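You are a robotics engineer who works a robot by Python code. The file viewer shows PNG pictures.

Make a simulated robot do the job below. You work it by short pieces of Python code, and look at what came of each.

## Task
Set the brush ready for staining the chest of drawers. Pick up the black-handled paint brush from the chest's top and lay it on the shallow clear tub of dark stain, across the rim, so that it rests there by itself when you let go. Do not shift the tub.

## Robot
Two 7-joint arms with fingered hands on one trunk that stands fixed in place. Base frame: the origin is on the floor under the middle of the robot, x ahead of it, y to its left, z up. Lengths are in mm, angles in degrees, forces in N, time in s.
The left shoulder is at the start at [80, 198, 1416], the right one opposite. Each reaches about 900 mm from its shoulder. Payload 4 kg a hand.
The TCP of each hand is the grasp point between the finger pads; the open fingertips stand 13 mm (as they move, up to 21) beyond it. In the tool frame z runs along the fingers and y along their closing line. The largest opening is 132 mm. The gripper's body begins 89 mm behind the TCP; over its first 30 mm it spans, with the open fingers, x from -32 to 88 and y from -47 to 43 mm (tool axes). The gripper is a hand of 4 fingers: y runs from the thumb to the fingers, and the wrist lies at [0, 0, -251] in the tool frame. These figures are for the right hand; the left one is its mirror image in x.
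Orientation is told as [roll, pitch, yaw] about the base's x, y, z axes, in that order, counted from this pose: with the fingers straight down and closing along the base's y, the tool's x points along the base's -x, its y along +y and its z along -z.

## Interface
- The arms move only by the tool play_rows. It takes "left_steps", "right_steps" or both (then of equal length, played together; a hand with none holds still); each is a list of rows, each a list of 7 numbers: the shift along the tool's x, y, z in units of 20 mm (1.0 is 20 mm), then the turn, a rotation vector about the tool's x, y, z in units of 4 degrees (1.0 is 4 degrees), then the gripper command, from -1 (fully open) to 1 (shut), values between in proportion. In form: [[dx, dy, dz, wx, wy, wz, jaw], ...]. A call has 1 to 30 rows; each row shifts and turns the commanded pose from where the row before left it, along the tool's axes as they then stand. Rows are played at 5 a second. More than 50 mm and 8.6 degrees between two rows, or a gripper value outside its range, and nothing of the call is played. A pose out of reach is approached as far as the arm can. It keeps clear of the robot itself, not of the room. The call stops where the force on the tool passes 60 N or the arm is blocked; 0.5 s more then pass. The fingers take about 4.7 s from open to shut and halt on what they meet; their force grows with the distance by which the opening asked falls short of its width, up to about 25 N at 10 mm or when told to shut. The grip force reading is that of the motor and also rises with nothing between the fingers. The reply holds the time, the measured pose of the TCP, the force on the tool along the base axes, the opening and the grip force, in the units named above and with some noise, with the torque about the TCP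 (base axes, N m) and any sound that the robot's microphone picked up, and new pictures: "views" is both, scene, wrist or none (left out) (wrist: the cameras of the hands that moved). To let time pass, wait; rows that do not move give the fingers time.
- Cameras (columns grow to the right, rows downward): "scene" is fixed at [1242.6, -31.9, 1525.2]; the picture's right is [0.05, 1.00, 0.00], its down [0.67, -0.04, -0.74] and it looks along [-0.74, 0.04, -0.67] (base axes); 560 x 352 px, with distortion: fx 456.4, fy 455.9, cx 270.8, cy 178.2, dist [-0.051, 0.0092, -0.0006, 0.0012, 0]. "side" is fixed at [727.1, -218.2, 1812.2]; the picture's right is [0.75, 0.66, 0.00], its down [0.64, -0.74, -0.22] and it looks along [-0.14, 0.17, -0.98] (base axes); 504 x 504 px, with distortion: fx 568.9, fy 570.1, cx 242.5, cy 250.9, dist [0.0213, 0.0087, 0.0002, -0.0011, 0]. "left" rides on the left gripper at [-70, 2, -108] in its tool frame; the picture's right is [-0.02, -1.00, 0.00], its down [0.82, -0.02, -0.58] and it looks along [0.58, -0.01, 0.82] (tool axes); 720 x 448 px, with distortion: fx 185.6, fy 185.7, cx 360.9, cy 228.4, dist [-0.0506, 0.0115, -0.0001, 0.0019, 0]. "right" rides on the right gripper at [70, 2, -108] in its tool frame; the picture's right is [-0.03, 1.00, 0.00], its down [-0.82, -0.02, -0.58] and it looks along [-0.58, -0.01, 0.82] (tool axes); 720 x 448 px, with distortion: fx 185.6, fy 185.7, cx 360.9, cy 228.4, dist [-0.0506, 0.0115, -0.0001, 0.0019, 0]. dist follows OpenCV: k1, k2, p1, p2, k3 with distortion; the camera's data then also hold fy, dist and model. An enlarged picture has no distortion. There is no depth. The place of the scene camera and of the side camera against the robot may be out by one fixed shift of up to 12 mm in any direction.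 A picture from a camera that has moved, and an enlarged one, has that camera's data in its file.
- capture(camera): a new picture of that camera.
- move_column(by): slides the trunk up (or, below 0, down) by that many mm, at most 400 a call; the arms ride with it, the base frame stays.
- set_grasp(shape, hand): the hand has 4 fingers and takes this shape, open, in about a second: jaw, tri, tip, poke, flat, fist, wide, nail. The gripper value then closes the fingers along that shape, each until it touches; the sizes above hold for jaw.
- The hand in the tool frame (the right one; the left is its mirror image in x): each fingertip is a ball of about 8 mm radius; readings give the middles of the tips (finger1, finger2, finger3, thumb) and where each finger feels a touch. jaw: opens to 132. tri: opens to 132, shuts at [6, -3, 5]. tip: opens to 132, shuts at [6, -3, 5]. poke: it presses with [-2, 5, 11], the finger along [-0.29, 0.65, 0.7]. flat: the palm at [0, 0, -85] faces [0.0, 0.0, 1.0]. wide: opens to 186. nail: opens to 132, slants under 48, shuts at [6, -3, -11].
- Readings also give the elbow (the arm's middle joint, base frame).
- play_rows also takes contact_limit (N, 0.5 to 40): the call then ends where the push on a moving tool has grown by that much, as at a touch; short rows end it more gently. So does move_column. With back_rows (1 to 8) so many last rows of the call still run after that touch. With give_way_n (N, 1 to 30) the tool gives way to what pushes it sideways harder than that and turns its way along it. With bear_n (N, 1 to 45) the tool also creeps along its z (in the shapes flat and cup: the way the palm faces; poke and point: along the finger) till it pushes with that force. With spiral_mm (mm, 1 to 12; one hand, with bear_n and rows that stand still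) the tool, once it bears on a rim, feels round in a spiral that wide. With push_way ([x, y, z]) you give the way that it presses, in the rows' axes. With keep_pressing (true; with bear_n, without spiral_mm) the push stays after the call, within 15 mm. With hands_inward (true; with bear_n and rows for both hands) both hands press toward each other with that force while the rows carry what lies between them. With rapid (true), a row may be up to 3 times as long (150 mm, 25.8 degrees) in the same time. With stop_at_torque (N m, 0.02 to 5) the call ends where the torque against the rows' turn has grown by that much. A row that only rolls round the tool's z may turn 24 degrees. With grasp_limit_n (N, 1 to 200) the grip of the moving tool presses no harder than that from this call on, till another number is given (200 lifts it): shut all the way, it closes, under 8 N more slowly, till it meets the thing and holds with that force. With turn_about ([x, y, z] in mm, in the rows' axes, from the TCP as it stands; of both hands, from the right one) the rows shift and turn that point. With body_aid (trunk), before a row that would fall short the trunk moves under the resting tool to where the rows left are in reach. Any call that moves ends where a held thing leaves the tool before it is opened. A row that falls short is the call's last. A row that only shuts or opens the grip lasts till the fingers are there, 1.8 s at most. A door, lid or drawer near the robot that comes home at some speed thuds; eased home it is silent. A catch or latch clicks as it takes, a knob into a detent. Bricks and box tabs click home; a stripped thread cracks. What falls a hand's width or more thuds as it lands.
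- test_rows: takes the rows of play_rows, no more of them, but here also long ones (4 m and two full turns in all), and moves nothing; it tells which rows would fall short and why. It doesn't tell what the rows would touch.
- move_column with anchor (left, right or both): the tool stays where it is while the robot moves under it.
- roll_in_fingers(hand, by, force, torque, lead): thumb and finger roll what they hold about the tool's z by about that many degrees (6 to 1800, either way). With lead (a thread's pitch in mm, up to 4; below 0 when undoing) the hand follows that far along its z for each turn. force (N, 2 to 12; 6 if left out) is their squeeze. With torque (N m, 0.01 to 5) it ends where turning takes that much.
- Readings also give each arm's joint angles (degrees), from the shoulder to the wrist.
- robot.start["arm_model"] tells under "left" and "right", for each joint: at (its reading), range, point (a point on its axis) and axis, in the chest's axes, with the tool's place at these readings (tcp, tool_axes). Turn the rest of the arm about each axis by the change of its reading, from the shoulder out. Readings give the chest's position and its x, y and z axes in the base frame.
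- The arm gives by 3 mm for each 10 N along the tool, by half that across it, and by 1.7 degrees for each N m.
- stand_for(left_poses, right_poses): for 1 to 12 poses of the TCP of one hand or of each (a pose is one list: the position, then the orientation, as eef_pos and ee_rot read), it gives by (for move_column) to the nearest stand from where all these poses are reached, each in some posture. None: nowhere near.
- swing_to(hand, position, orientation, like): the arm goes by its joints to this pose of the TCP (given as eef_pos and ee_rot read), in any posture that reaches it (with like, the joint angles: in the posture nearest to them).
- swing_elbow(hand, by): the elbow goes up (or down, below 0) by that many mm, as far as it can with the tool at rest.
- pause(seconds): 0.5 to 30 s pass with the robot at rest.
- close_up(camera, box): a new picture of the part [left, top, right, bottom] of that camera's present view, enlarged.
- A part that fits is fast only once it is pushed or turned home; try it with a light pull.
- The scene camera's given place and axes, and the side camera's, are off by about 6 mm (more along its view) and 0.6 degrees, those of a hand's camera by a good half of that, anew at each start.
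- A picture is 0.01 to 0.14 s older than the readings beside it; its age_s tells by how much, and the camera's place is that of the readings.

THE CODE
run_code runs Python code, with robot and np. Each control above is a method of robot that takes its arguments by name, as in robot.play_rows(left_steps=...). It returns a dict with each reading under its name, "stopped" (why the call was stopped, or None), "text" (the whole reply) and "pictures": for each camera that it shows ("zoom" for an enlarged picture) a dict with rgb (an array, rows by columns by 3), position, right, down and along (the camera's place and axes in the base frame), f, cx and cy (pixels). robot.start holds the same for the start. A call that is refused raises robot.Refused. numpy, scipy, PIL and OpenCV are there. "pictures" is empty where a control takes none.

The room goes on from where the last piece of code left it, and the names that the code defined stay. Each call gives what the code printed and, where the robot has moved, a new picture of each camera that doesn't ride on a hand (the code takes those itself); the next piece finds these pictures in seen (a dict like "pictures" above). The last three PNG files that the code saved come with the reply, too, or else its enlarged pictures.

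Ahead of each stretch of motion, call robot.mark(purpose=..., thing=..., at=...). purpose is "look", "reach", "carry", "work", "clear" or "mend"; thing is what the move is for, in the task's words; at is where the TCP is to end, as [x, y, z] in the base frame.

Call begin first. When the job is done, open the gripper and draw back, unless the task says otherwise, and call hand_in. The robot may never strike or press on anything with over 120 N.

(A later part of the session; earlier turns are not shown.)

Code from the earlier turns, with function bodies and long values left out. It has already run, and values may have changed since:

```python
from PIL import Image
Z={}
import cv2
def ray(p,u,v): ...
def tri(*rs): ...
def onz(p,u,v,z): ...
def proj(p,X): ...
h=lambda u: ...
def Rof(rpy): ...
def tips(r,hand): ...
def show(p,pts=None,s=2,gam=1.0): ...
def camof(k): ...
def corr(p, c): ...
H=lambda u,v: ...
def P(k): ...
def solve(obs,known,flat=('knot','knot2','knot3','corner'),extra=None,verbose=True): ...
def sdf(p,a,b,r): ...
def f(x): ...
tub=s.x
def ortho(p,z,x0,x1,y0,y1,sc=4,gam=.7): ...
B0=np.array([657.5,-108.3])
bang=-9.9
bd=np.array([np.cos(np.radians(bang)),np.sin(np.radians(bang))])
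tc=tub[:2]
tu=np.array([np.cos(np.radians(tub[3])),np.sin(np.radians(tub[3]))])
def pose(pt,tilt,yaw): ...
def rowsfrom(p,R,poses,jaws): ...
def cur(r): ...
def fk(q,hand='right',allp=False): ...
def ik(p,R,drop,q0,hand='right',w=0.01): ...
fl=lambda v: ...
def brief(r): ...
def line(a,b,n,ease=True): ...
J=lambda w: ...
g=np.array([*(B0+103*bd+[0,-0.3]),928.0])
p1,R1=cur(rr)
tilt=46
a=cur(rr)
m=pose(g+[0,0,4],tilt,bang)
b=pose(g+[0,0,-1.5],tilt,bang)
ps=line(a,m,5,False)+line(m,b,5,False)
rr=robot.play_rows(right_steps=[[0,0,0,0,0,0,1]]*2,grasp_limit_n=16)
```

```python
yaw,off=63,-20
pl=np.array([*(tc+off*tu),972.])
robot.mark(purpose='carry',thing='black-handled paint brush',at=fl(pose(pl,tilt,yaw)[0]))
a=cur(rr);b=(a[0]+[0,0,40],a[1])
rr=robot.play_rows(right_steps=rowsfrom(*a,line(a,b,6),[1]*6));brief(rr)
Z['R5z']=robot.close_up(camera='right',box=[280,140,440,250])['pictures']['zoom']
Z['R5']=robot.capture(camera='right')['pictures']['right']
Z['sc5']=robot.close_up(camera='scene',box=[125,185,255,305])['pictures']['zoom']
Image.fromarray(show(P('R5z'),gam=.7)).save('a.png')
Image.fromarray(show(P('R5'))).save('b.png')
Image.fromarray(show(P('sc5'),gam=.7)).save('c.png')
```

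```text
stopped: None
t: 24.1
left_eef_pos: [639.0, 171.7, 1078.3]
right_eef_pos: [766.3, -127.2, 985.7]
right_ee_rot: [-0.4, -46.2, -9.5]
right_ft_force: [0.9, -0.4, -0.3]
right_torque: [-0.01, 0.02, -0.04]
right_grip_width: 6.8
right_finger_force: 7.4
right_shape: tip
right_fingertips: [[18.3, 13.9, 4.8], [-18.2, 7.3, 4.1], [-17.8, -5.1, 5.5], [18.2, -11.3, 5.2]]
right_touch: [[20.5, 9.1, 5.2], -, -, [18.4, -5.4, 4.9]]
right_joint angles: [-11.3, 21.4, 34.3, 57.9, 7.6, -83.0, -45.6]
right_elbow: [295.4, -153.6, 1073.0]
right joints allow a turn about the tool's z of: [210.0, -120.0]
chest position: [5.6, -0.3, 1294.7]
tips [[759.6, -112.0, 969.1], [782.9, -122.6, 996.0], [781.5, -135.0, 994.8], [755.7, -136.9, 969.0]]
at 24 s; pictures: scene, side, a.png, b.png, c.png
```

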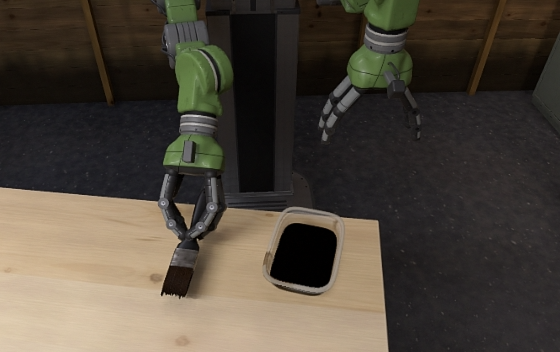

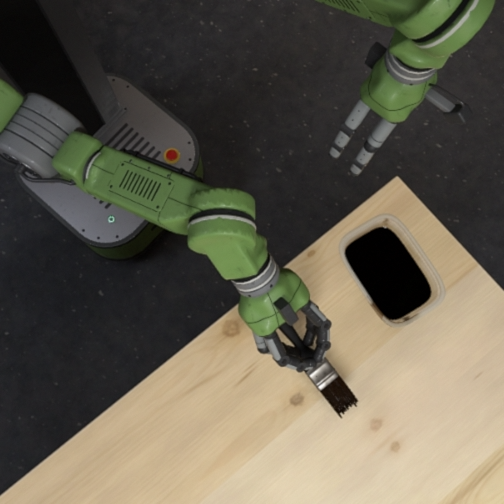

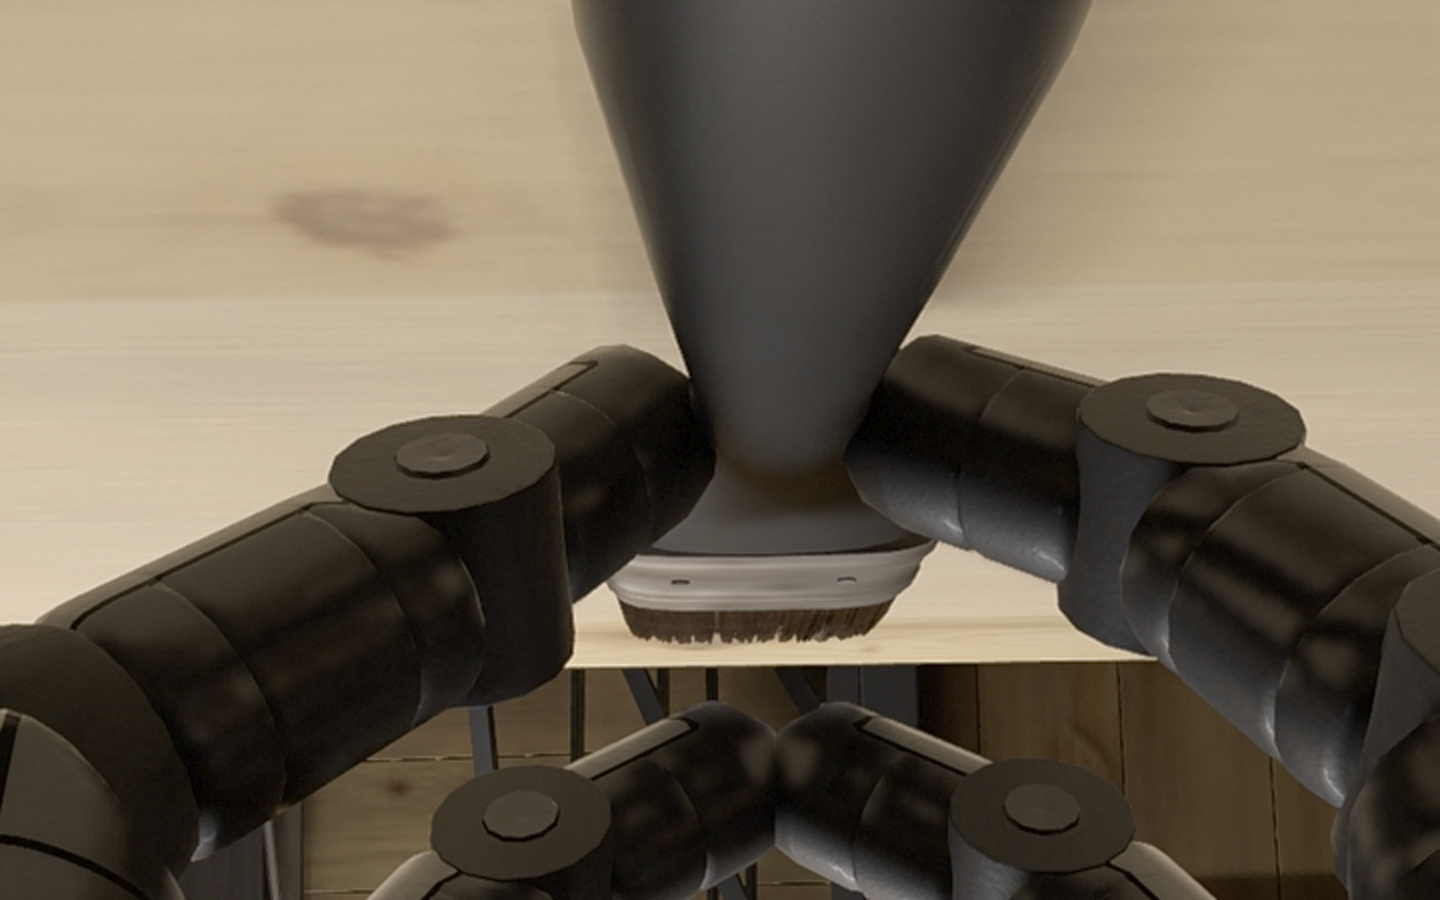

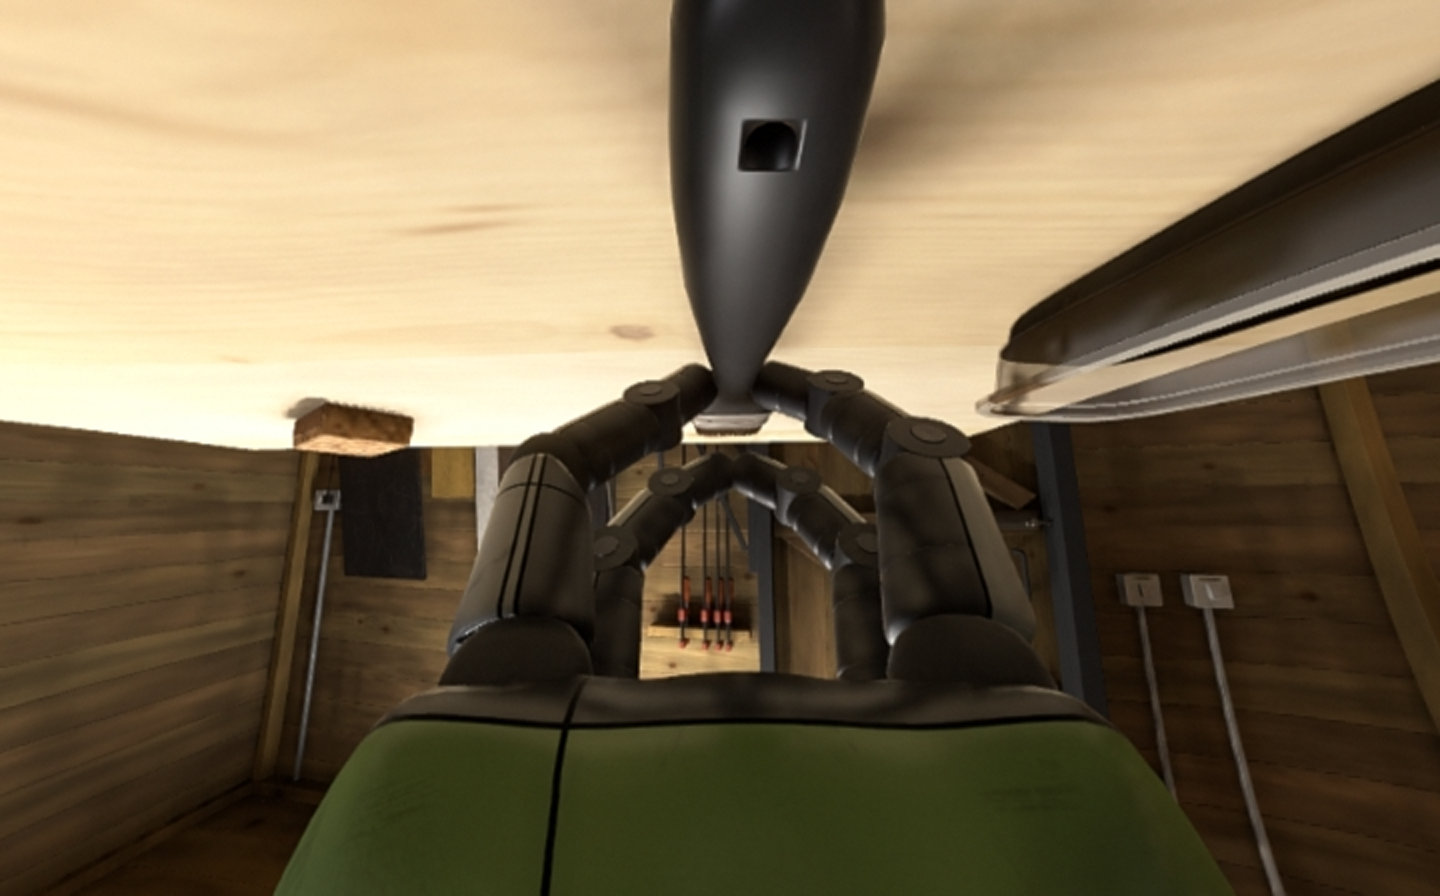

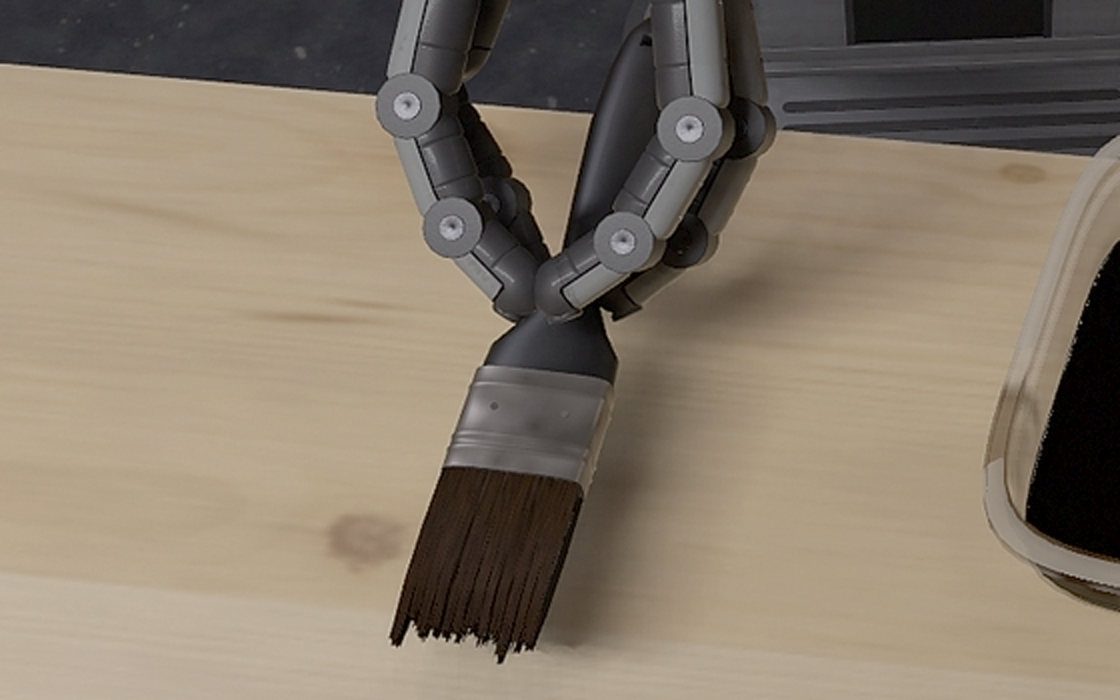

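```python
def holepos(p):
    T=cv2.cvtColor(Z['R5']['rgb'][52:94,362:410],cv2.COLOR_RGB2GRAY);I=cv2.cvtColor(p['rgb'][:200,300:470],cv2.COLOR_RGB2GRAY)
    m=cv2.matchTemplate(cv2.resize(I,None,fx=4,fy=4),cv2.resize(T,None,fx=4,fy=4),cv2.TM_CCOEFF_NORMED)
    _,v,_,l=cv2.minMaxLoc(m);return l[0]/4+300-362,l[1]/4-52,round(v,2)
r=robot.capture(camera='right');Z['R6']=r['pictures']['right'];print(r['text'][:100],holepos(Z['R6']),holepos(Z['R4']))
def rimxy(n=400,inset=0):
    th=np.linspace(0,2*np.pi,n);out=[]
    for t in th:
        d=np.array([np.cos(t),np.sin(t)]);rs=np.linspace(30,110,161)
        out.append(d*np.interp(-inset,sdf(rs[:,None]*d,*tub[4:]),rs))
    c,s=tu;return tc+np.array(out)@np.array([[c,s],[-s,c]])
RX=rimxy(inset=3)
ims=[]
for k in ('R4','R5'):
    im=show(P(k),s=4)
    for z,col in ((962,(255,0,0)),(965,(0,255,0)),(968,(0,128,255))):
        for u,v in proj(P(k),np.c_[RX,np.full(len(RX),z)])[::3]:
            if 0<u<720 and 0<v<448: cv2.circle(im,(int((u+.5)*4),int((v+.5)*4)),1,col,-1)
    ims.append(im[480:1040,1880:])
Image.fromarray(np.vstack(ims)).save('a.png')
```

```text
taken (0.0, 0.0, 1.0) (1.75, -18.0, 0.94)
at 24 s; pictures: a.png
```

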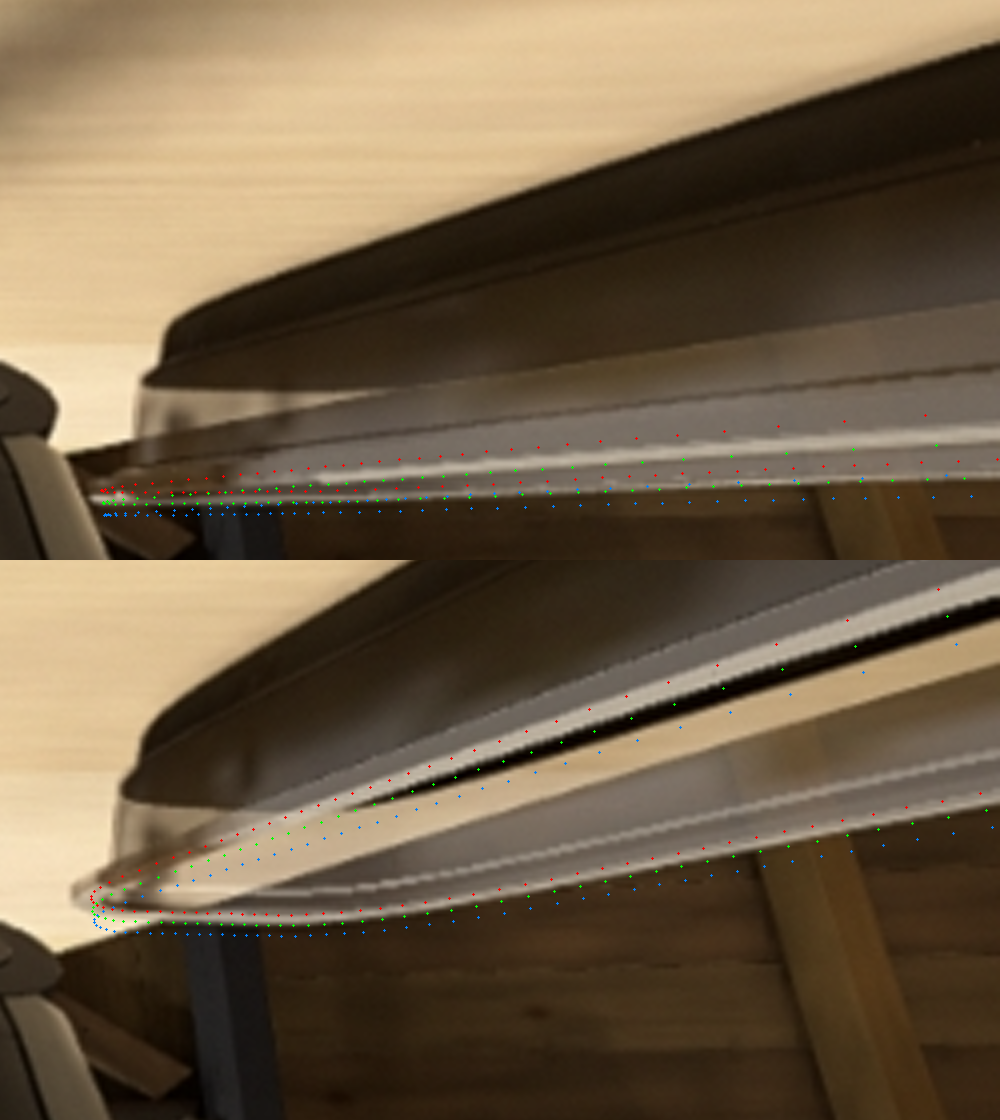

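```python
pin=np.array([18.3,1.5,5.1])
yaw,off=64,-21
hd=np.array([np.cos(np.radians(yaw-1.5)),np.sin(np.radians(yaw-1.5))])
pl=np.array([*(tc+off*tu+4*hd),972.])
a=cur(rr);s0=a[0]+a[1]@pin
tl_=47.5
n=16;ps=[]
sm=lambda s:(lambda t:t*t*(3-2*t))(min(max(s,0),1))
for i in range(1,n+1):
    s=i/n;e=sm(s)
    z=s0[2]+(1010-s0[2])*np.sin(min(s/.4,1)*np.pi/2)-12*sm((s-.6)/.4)
    ps.append(pose([*(s0[:2]+(pl[:2]-s0[:2])*e),z],46.2+(tl_-46.2)*e,-9.5+(yaw+9.5)*e))
rows=rowsfrom(*a,ps,[1]*n)
t=robot.test_rows(right_steps=rowsfrom(*a,ps+[pose(pl-[0,0,2],tl_,yaw)],[1]*(n+1)));print(t['text'])
fin=pose(pl,tl_,yaw);print(np.linalg.norm(fin[0]-251*fin[1][:,2]-[81,-197,1294.7]))
if t['text'].startswith('every row'):
    robot.mark(purpose='carry',thing='black-handled paint brush',at=fl(fin[0]))
    rr=robot.play_rows(right_steps=rows,grasp_limit_n=24);brief(rr)
    Z['R7']=robot.capture(camera='right')['pictures']['right'];print(holepos(Z['R7']))
    Z['R7z']=robot.close_up(camera='right',box=[280,140,440,250])['pictures']['zoom']
    Z['sc7']=robot.close_up(camera='scene',box=[225,185,400,300])['pictures']['zoom']
    Z['si7']=robot.close_up(camera='side',box=[305,180,470,345])['pictures']['zoom']
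    Image.fromarray(show(P('R7'))).save('a.png')
    Image.fromarray(show(P('sc7'),gam=.7)).save('b.png')
    Image.fromarray(show(P('si7'),gam=.7)).save('c.png')
```

```text
every row is in reach
right fingertips at the last pose, as now bent (base frame): [[760.0, 70.0, 972.0], [776.0, 88.0, 1000.0], [787.0, 83.0, 999.0], [783.0, 59.0, 972.0]]
635.5428892401384
stopped: None
t: 28.4
left_eef_pos: [639.2, 171.9, 1078.2]
right_eef_pos: [776.8, 70.7, 1016.1]
right_ee_rot: [0.8, -47.8, 63.5]
right_ft_force: [-0.2, -0.1, 0.5]
right_torque: [-0.02, -0.03, -0.05]
right_grip_width: 6.5
right_finger_force: 10.8
right_shape: tip
right_fingertips: [[18.3, 13.9, 4.8], [-18.0, 6.5, 4.0], [-19.1, -3.7, 3.2], [17.9, -10.8, 5.1]]
right_touch: [[20.1, 9.5, 5.5], -, -, [19.5, -6.6, 5.8]]
right_joint angles: [-9.4, 57.8, 11.8, 28.6, 64.3, -84.1, -124.2]
right_elbow: [388.4, -145.2, 1180.5]
right joints allow a turn about the tool's z of: [300.0, -50.0]
chest position: [5.4, -0.3, 1294.9]
tips [[760.3, 69.0, 999.4], [777.6, 87.0, 1026.8], [786.9, 82.7, 1028.1], [782.8, 58.6, 999.3]]
(-2.0, 4.5, 0.55)
at 28 s; pictures: scene, side, a.png, b.png, c.png
```

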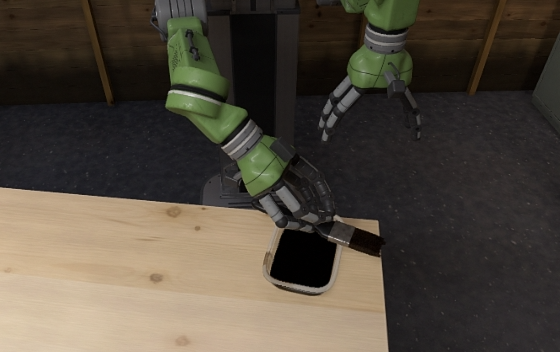

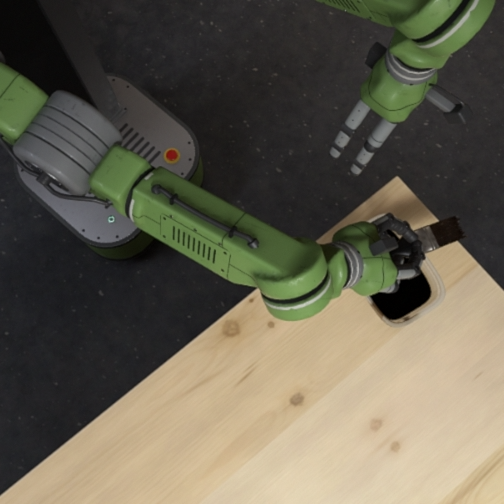

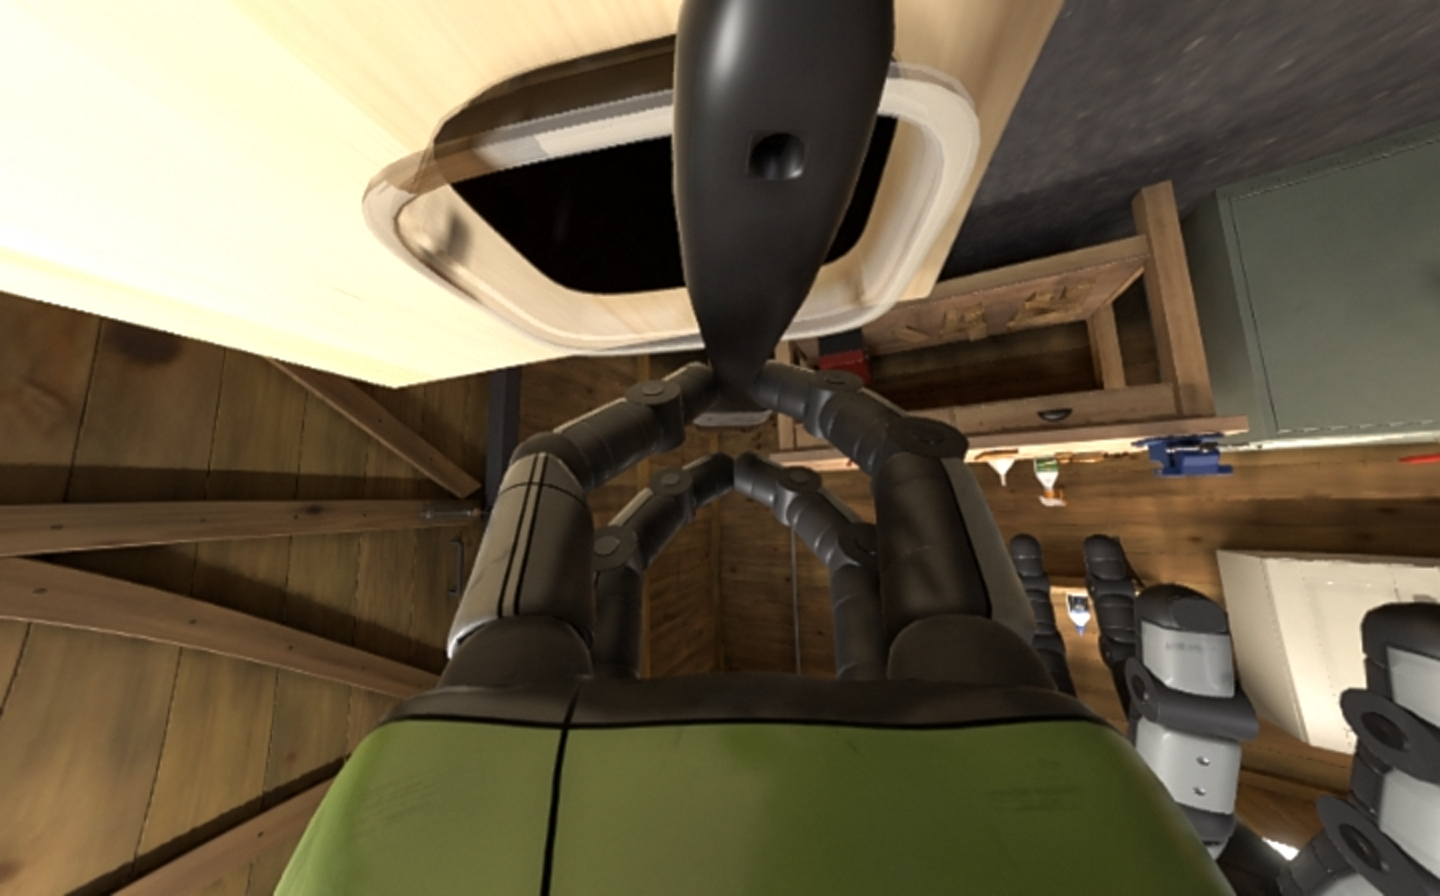

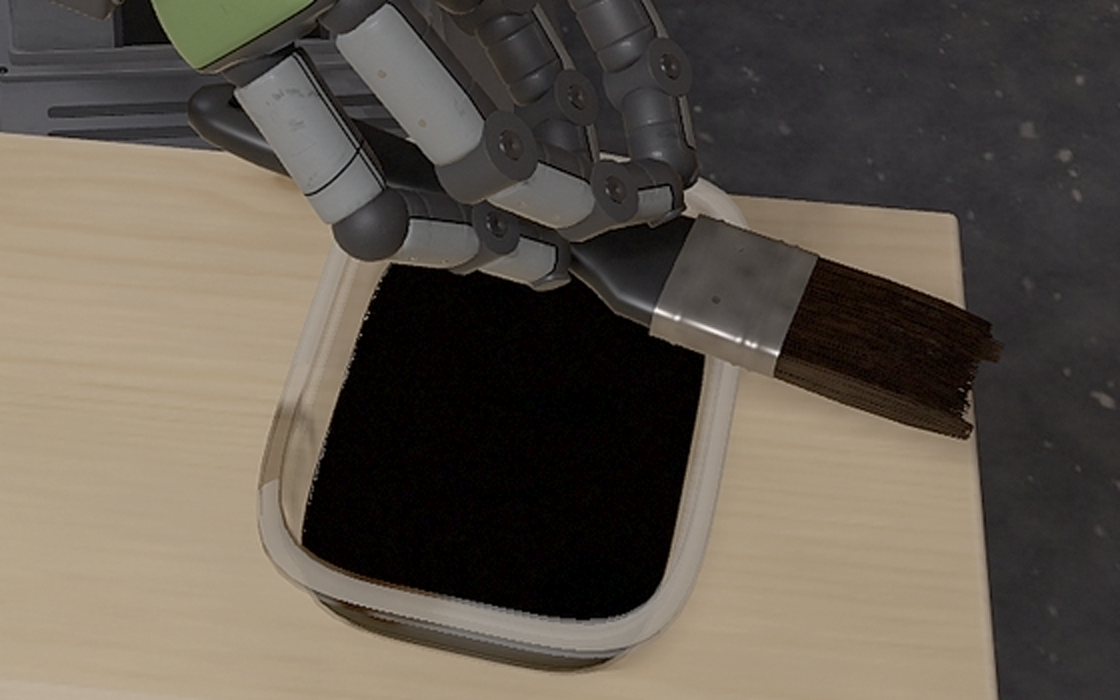

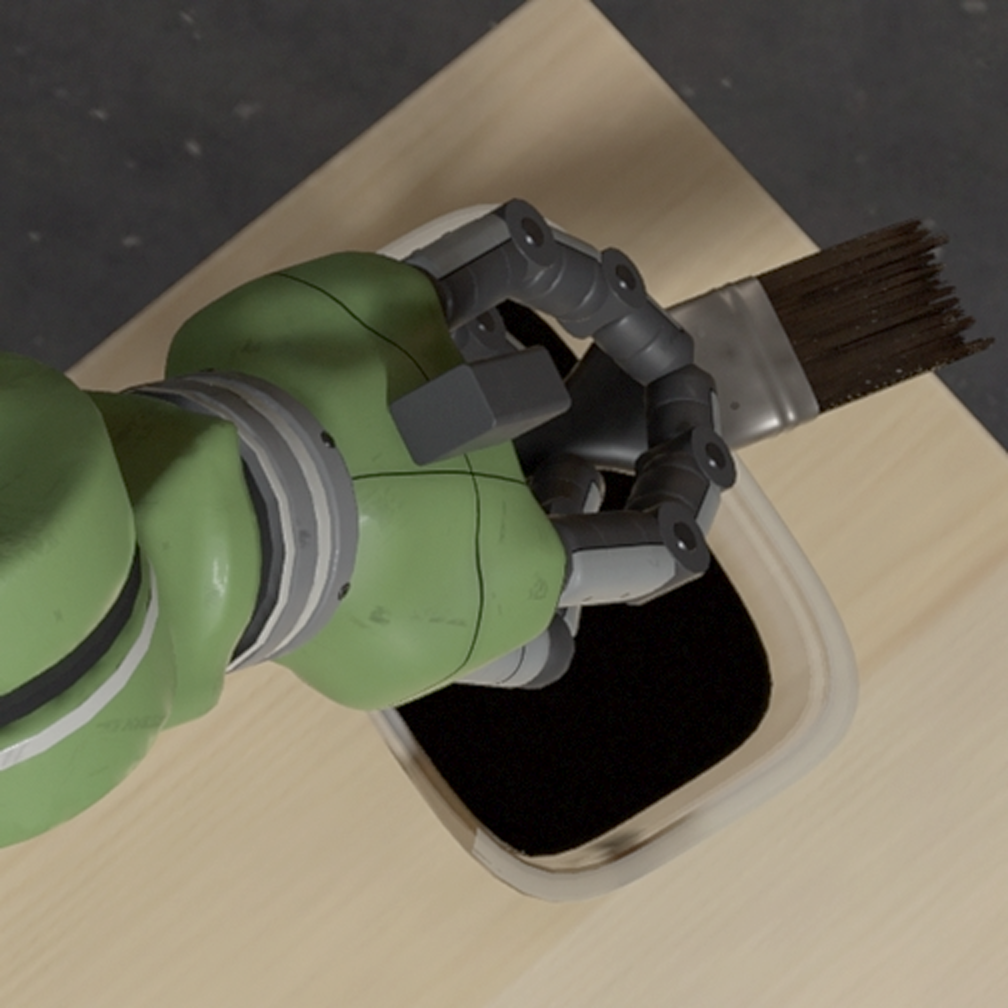

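```python
tv=np.array([-tu[1],tu[0]])
def intub(p): return np.round([(p[:2]-tc)@tu,(p[:2]-tc)@tv,p[2]],1)
for nm,a_,b_ in (('rivet',(716,299),(734,406)),('rivet2',(741,251),(716,341)),('f3',(780,351),(819,412)),('f4',(819,256),(757,275)),('tipR',(971,431),(992,343))):
    x,e=tri(ray(P('sc7'),*H(*a_)),ray(P('si7'),*H(*b_)));print(nm,x,e,intub(x))
x,e=tri(ray(P('sc7'),*H(236,100)),ray(P('R7'),*H(777,156)));print('hole',x,e,intub(x))
print('tipR on the top',tri(ray(P('sc_b'),214,309),ray(P('si_b'),377,476)))
im=show(P('R7'))
for u,v in proj(P('R7'),np.c_[RX,np.full(len(RX),964)])[::4]: cv2.circle(im,(int((u+.5)*2),int((v+.5)*2)),1,(255,0,0),-1)
Image.fromarray(im[:480,300:1100]).save('a.png')
Image.fromarray(show(P('R7z'),gam=.6)).save('b.png')
```

```text
rivet [ 800.7  100.9 1002.3] [0.2, 0.2] [  -1.3   47.9 1002.3]
rivet2 [ 787.7  109.4 1005.1] [0.5, 0.5] [ -16.2   52.  1005.1]
f3 [ 817.   113.8 1000.7] [0.0, 0.0] [  10.3   65.1 1000.7]
f4 [785.6 130.8 999.8] [0.9, 0.9] [-24.7  71.8 999.8]
tipR [839.  157.3 994.3] [0.3, 0.3] [ 18.1 113.2 994.3]
hole [ 727.8  -15.  1006.8] [0.9, 0.9] [ -35.6  -84.7 1006.8]
tipR on the top (array([ 869.3, -162. ,  927.2]), [0.0, 0.0])
at 28 s; pictures: a.png, b.png
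```

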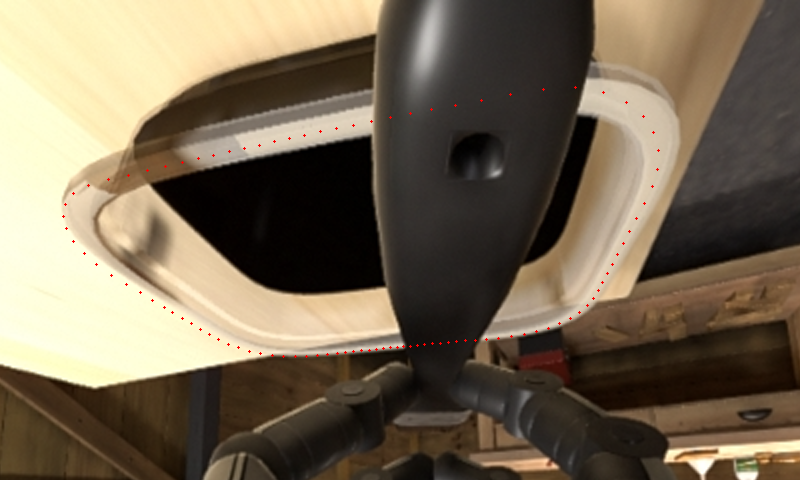

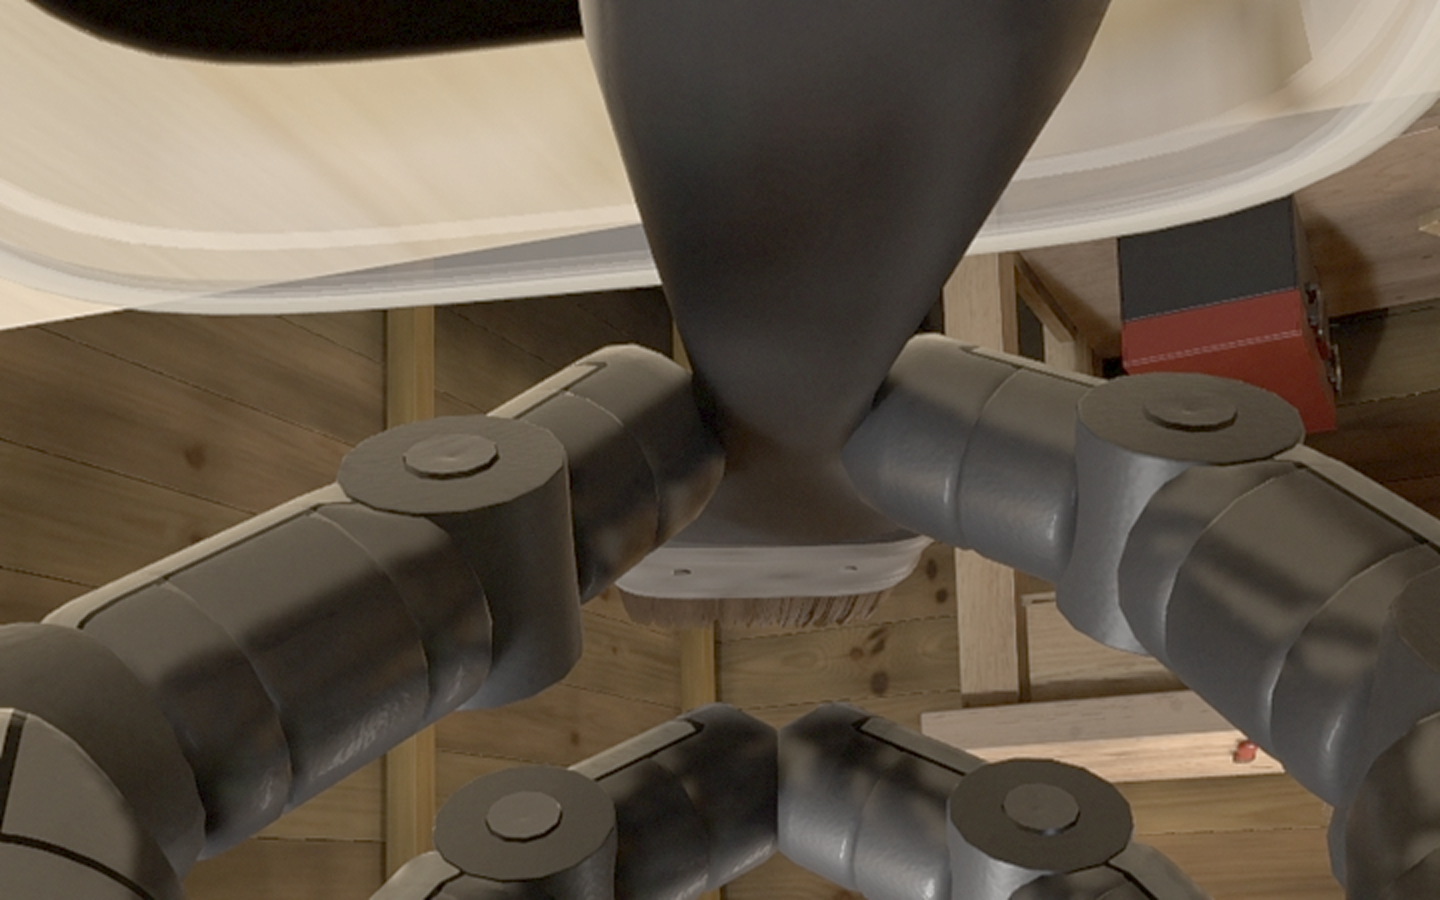

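```python
a=cur(rr);s0=a[0]+a[1]@pin
m=pose([*s0[:2],977],49.2,64);b=pose([*s0[:2],970.5],49.2,64)
robot.mark(purpose='carry',thing='black-handled paint brush',at=fl(pose([*s0[:2],972.5],49.2,64)[0]))
ps=line(a,m,5,False)+line(m,b,6,False)
rr=robot.play_rows(right_steps=rowsfrom(*a,ps,[1]*11),contact_limit=2.0);brief(rr)
Z['R8']=robot.capture(camera='right')['pictures']['right']
Z['R8z']=robot.close_up(camera='right',box=[260,110,470,240])['pictures']['zoom']
Z['sc8']=robot.close_up(camera='scene',box=[225,185,400,300])['pictures']['zoom']
Z['si8']=robot.close_up(camera='side',box=[305,180,470,345])['pictures']['zoom']
Z['L8']=robot.close_up(camera='left',box=[320,0,620,150])['pictures']['zoom']
Image.fromarray(show(P('R8z'),gam=.7)).save('a.png')
Image.fromarray(show(P('sc8'),gam=.7)).save('b.png')
Image.fromarray(show(P('si8'),gam=.7)).save('c.png')
```

```text
stopped: stopped in row 11 (right hand): the force on the tool changed by as much as was asked; the commanded pose now lies on the row's line, as far along as the tool got
t: 31.4
left_eef_pos: [639.1, 171.7, 1078.3]
right_eef_pos: [774.7, 70.2, 990.7]
right_ee_rot: [-0.4, -49.2, 64.0]
right_ft_force: [0.1, -0.6, 1.4]
right_torque: [-0.01, 0.06, 0.0]
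right_grip_width: 6.9
right_finger_force: 14.9
right_shape: tip
right_fingertips: [[18.3, 13.9, 4.8], [-18.0, 6.5, 4.0], [-19.1, -3.7, 3.2], [17.4, -10.9, 4.1]]
right_touch: [[19.0, 9.0, 5.9], -, -, [18.9, -5.4, 5.2]]
right_joint angles: [-9.2, 55.5, 10.1, 30.0, 64.3, -80.1, -128.3]
right_elbow: [380.5, -149.3, 1164.1]
right joints allow a turn about the tool's z of: [310.0, -40.0]
chest position: [5.0, -0.4, 1294.9]
stopped in row 11 (right hand): the force on the tool changed by as much as was asked; the commanded pose now lies on the row's line, as far along as the tool got
tips [[758.6, 68.9, 973.6], [775.4, 86.4, 1001.7], [784.6, 81.9, 1003.1], [780.9, 57.9, 974.9]]
at 31 s; pictures: scene, side, a.png, b.png, c.png
```

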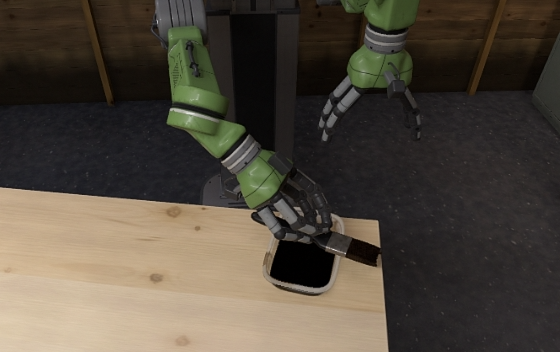

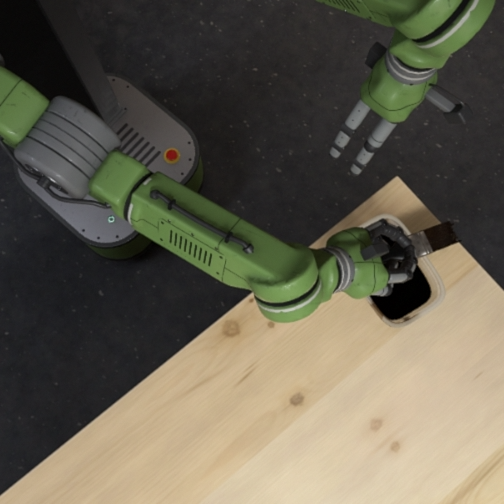

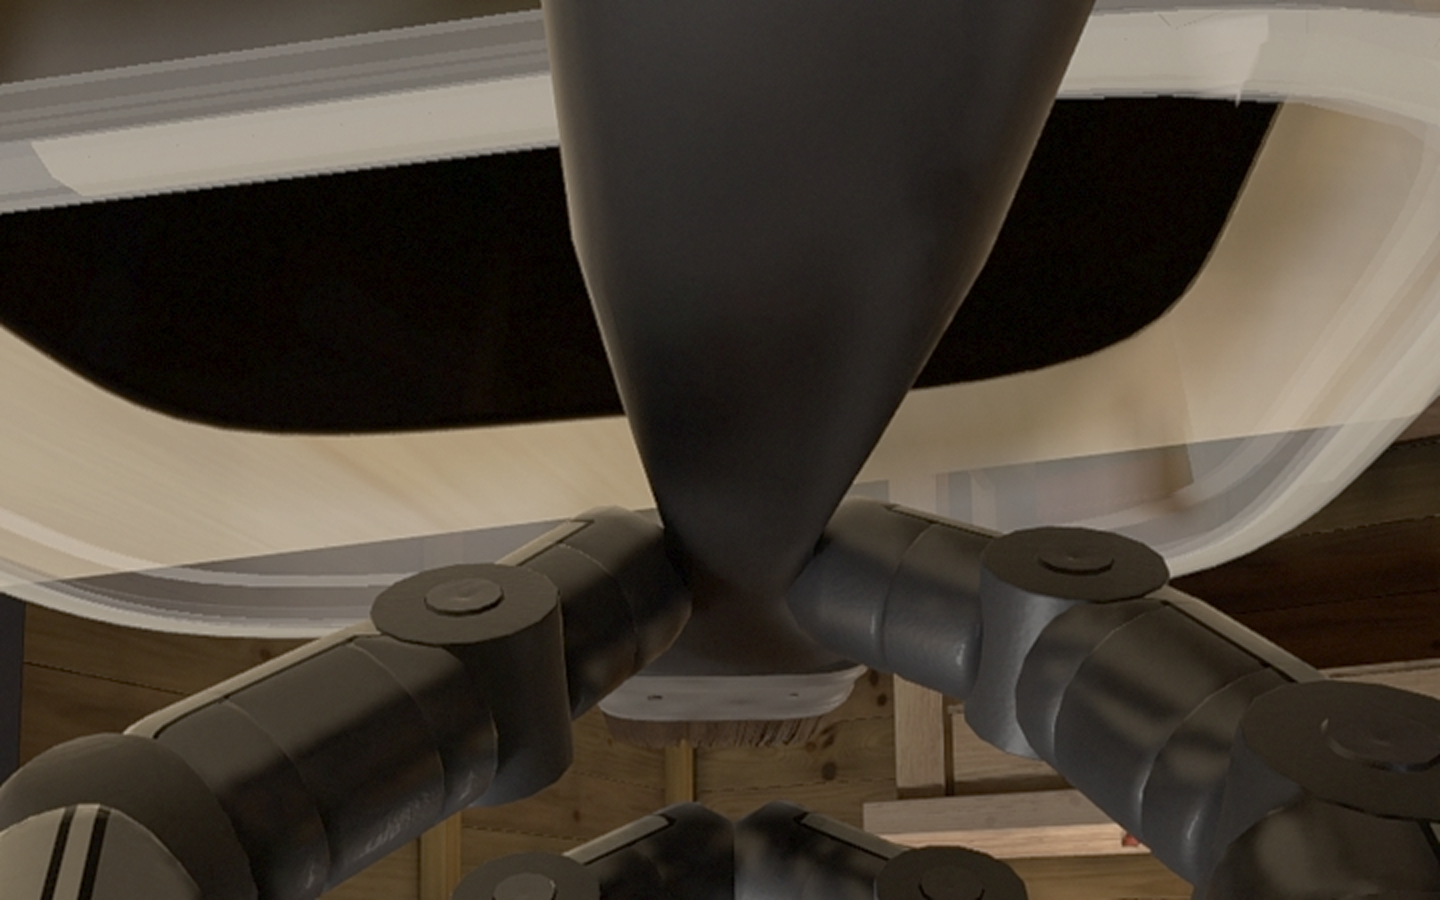

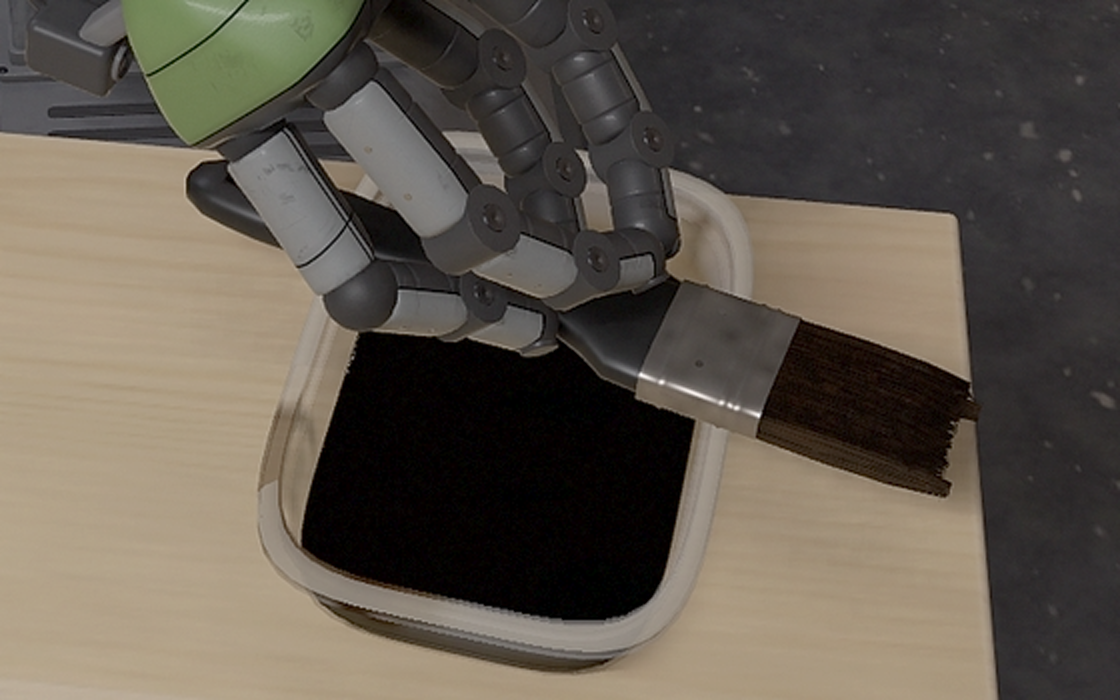

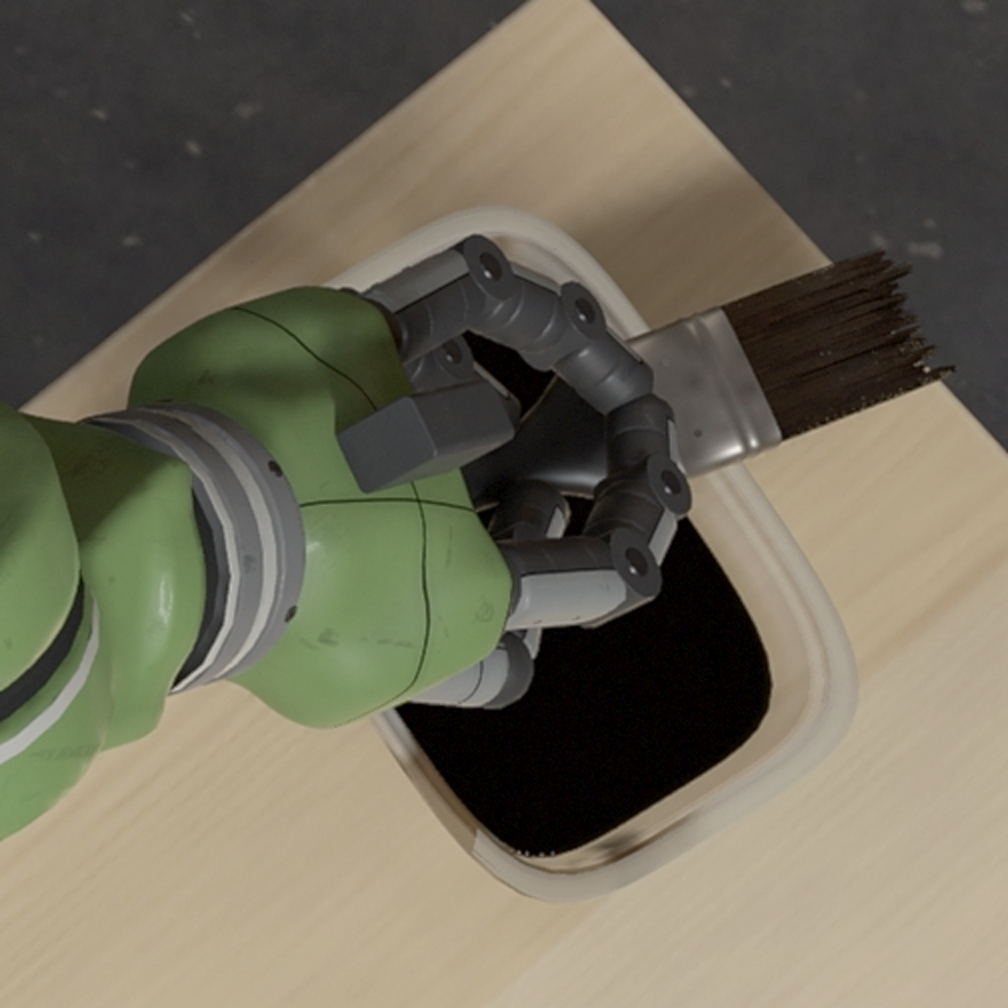

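```python
a=cur(rr);s0=a[0]+a[1]@pin
n=12;ps=[]
for i in range(1,n+1):
    s=i/n
    ps.append((a[0]+np.r_[-120*hd*sm((s-.15)/.85),105*sm(s/.9)],a[1]))
print(robot.test_rows(right_steps=rowsfrom(*a,ps,[J(40)]*n))['text'])
robot.mark(purpose='clear',thing='black-handled paint brush',at=fl(ps[-1][0]))
rr=robot.play_rows(right_steps=[[0,0,0,0,0,0,J(40)]]);brief(rr)
if rr['right_grip_width']>30 and 'right_touch' not in rr:
    rr=robot.play_rows(right_steps=rowsfrom(*a,ps,np.linspace(J(42),J(100),n)));brief(rr)
Z['sc9']=robot.close_up(camera='scene',box=[225,185,400,300])['pictures']['zoom']
Z['si9']=robot.close_up(camera='side',box=[305,180,470,345])['pictures']['zoom']
Z['R9']=robot.capture(camera='right')['pictures']['right']
Image.fromarray(show(P('R9'))).save('a.png')
Image.fromarray(show(P('sc9'),gam=.7)).save('b.png')
Image.fromarray(show(P('si9'),gam=.7)).save('c.png')
```

```text
every row is in reach
right fingertips at the last pose, as now bent (base frame): [[705.0, -36.0, 1079.0], [722.0, -19.0, 1107.0], [731.0, -24.0, 1107.0], [727.0, -48.0, 1080.0]]
stopped: None
t: 32.7
left_eef_pos: [639.1, 171.8, 1078.1]
right_eef_pos: [774.7, 70.5, 990.3]
right_ee_rot: [-0.4, -49.2, 64.0]
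right_ft_force: [-0.3, 0.1, 0.1]
right_mean force: [-0.01, -0.06, 0.82]
right_torque: [0.03, 0.02, 0.01]
right_grip_width: 40.2
right_finger_force: 0.1
right_shape: tip
right_fingertips: [[18.0, 28.7, 4.5], [-18.2, 27.9, 4.2], [-18.2, -27.0, 4.7], [18.1, -27.9, 5.2]]
right_joint angles: [-9.2, 55.4, 10.1, 30.0, 64.3, -80.0, -128.3]
right_elbow: [383.5, -149.0, 1163.0]
right joints allow a turn about the tool's z of: [310.0, -40.0]
chest position: [5.2, -0.3, 1294.9]
tips [[745.3, 75.7, 973.6], [756.3, 96.4, 1001.2], [805.7, 72.4, 1001.1], [796.3, 51.0, 973.3]]
stopped: None
t: 36.1
left_eef_pos: [639.0, 171.4, 1078.2]
right_eef_pos: [721.0, -35.7, 1094.7]
right_ee_rot: [-0.4, -49.2, 64.0]
right_ft_force: [-1.0, -0.3, 0.6]
right_torque: [-0.03, 0.02, -0.01]
right_grip_width: 96.4
right_finger_force: 0.0
right_shape: tip
right_fingertips: [[18.0, 58.7, 5.9], [-17.6, 58.0, 6.7], [-17.8, -57.6, 4.8], [17.9, -58.1, 4.8]]
right_joint angles: [0.9, 34.9, 38.3, 46.2, 79.6, -112.1, -105.6]
right_elbow: [347.7, -203.8, 1143.3]
right joints allow a turn about the tool's z of: [290.0, -70.0]
chest position: [5.0, -0.8, 1294.9]
tips [[665.2, -16.3, 1077.0], [676.3, 4.9, 1103.4], [779.4, -47.5, 1105.3], [769.6, -68.7, 1078.3]]
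at 36 s; pictures: scene, side, a.png, b.png, c.png
```

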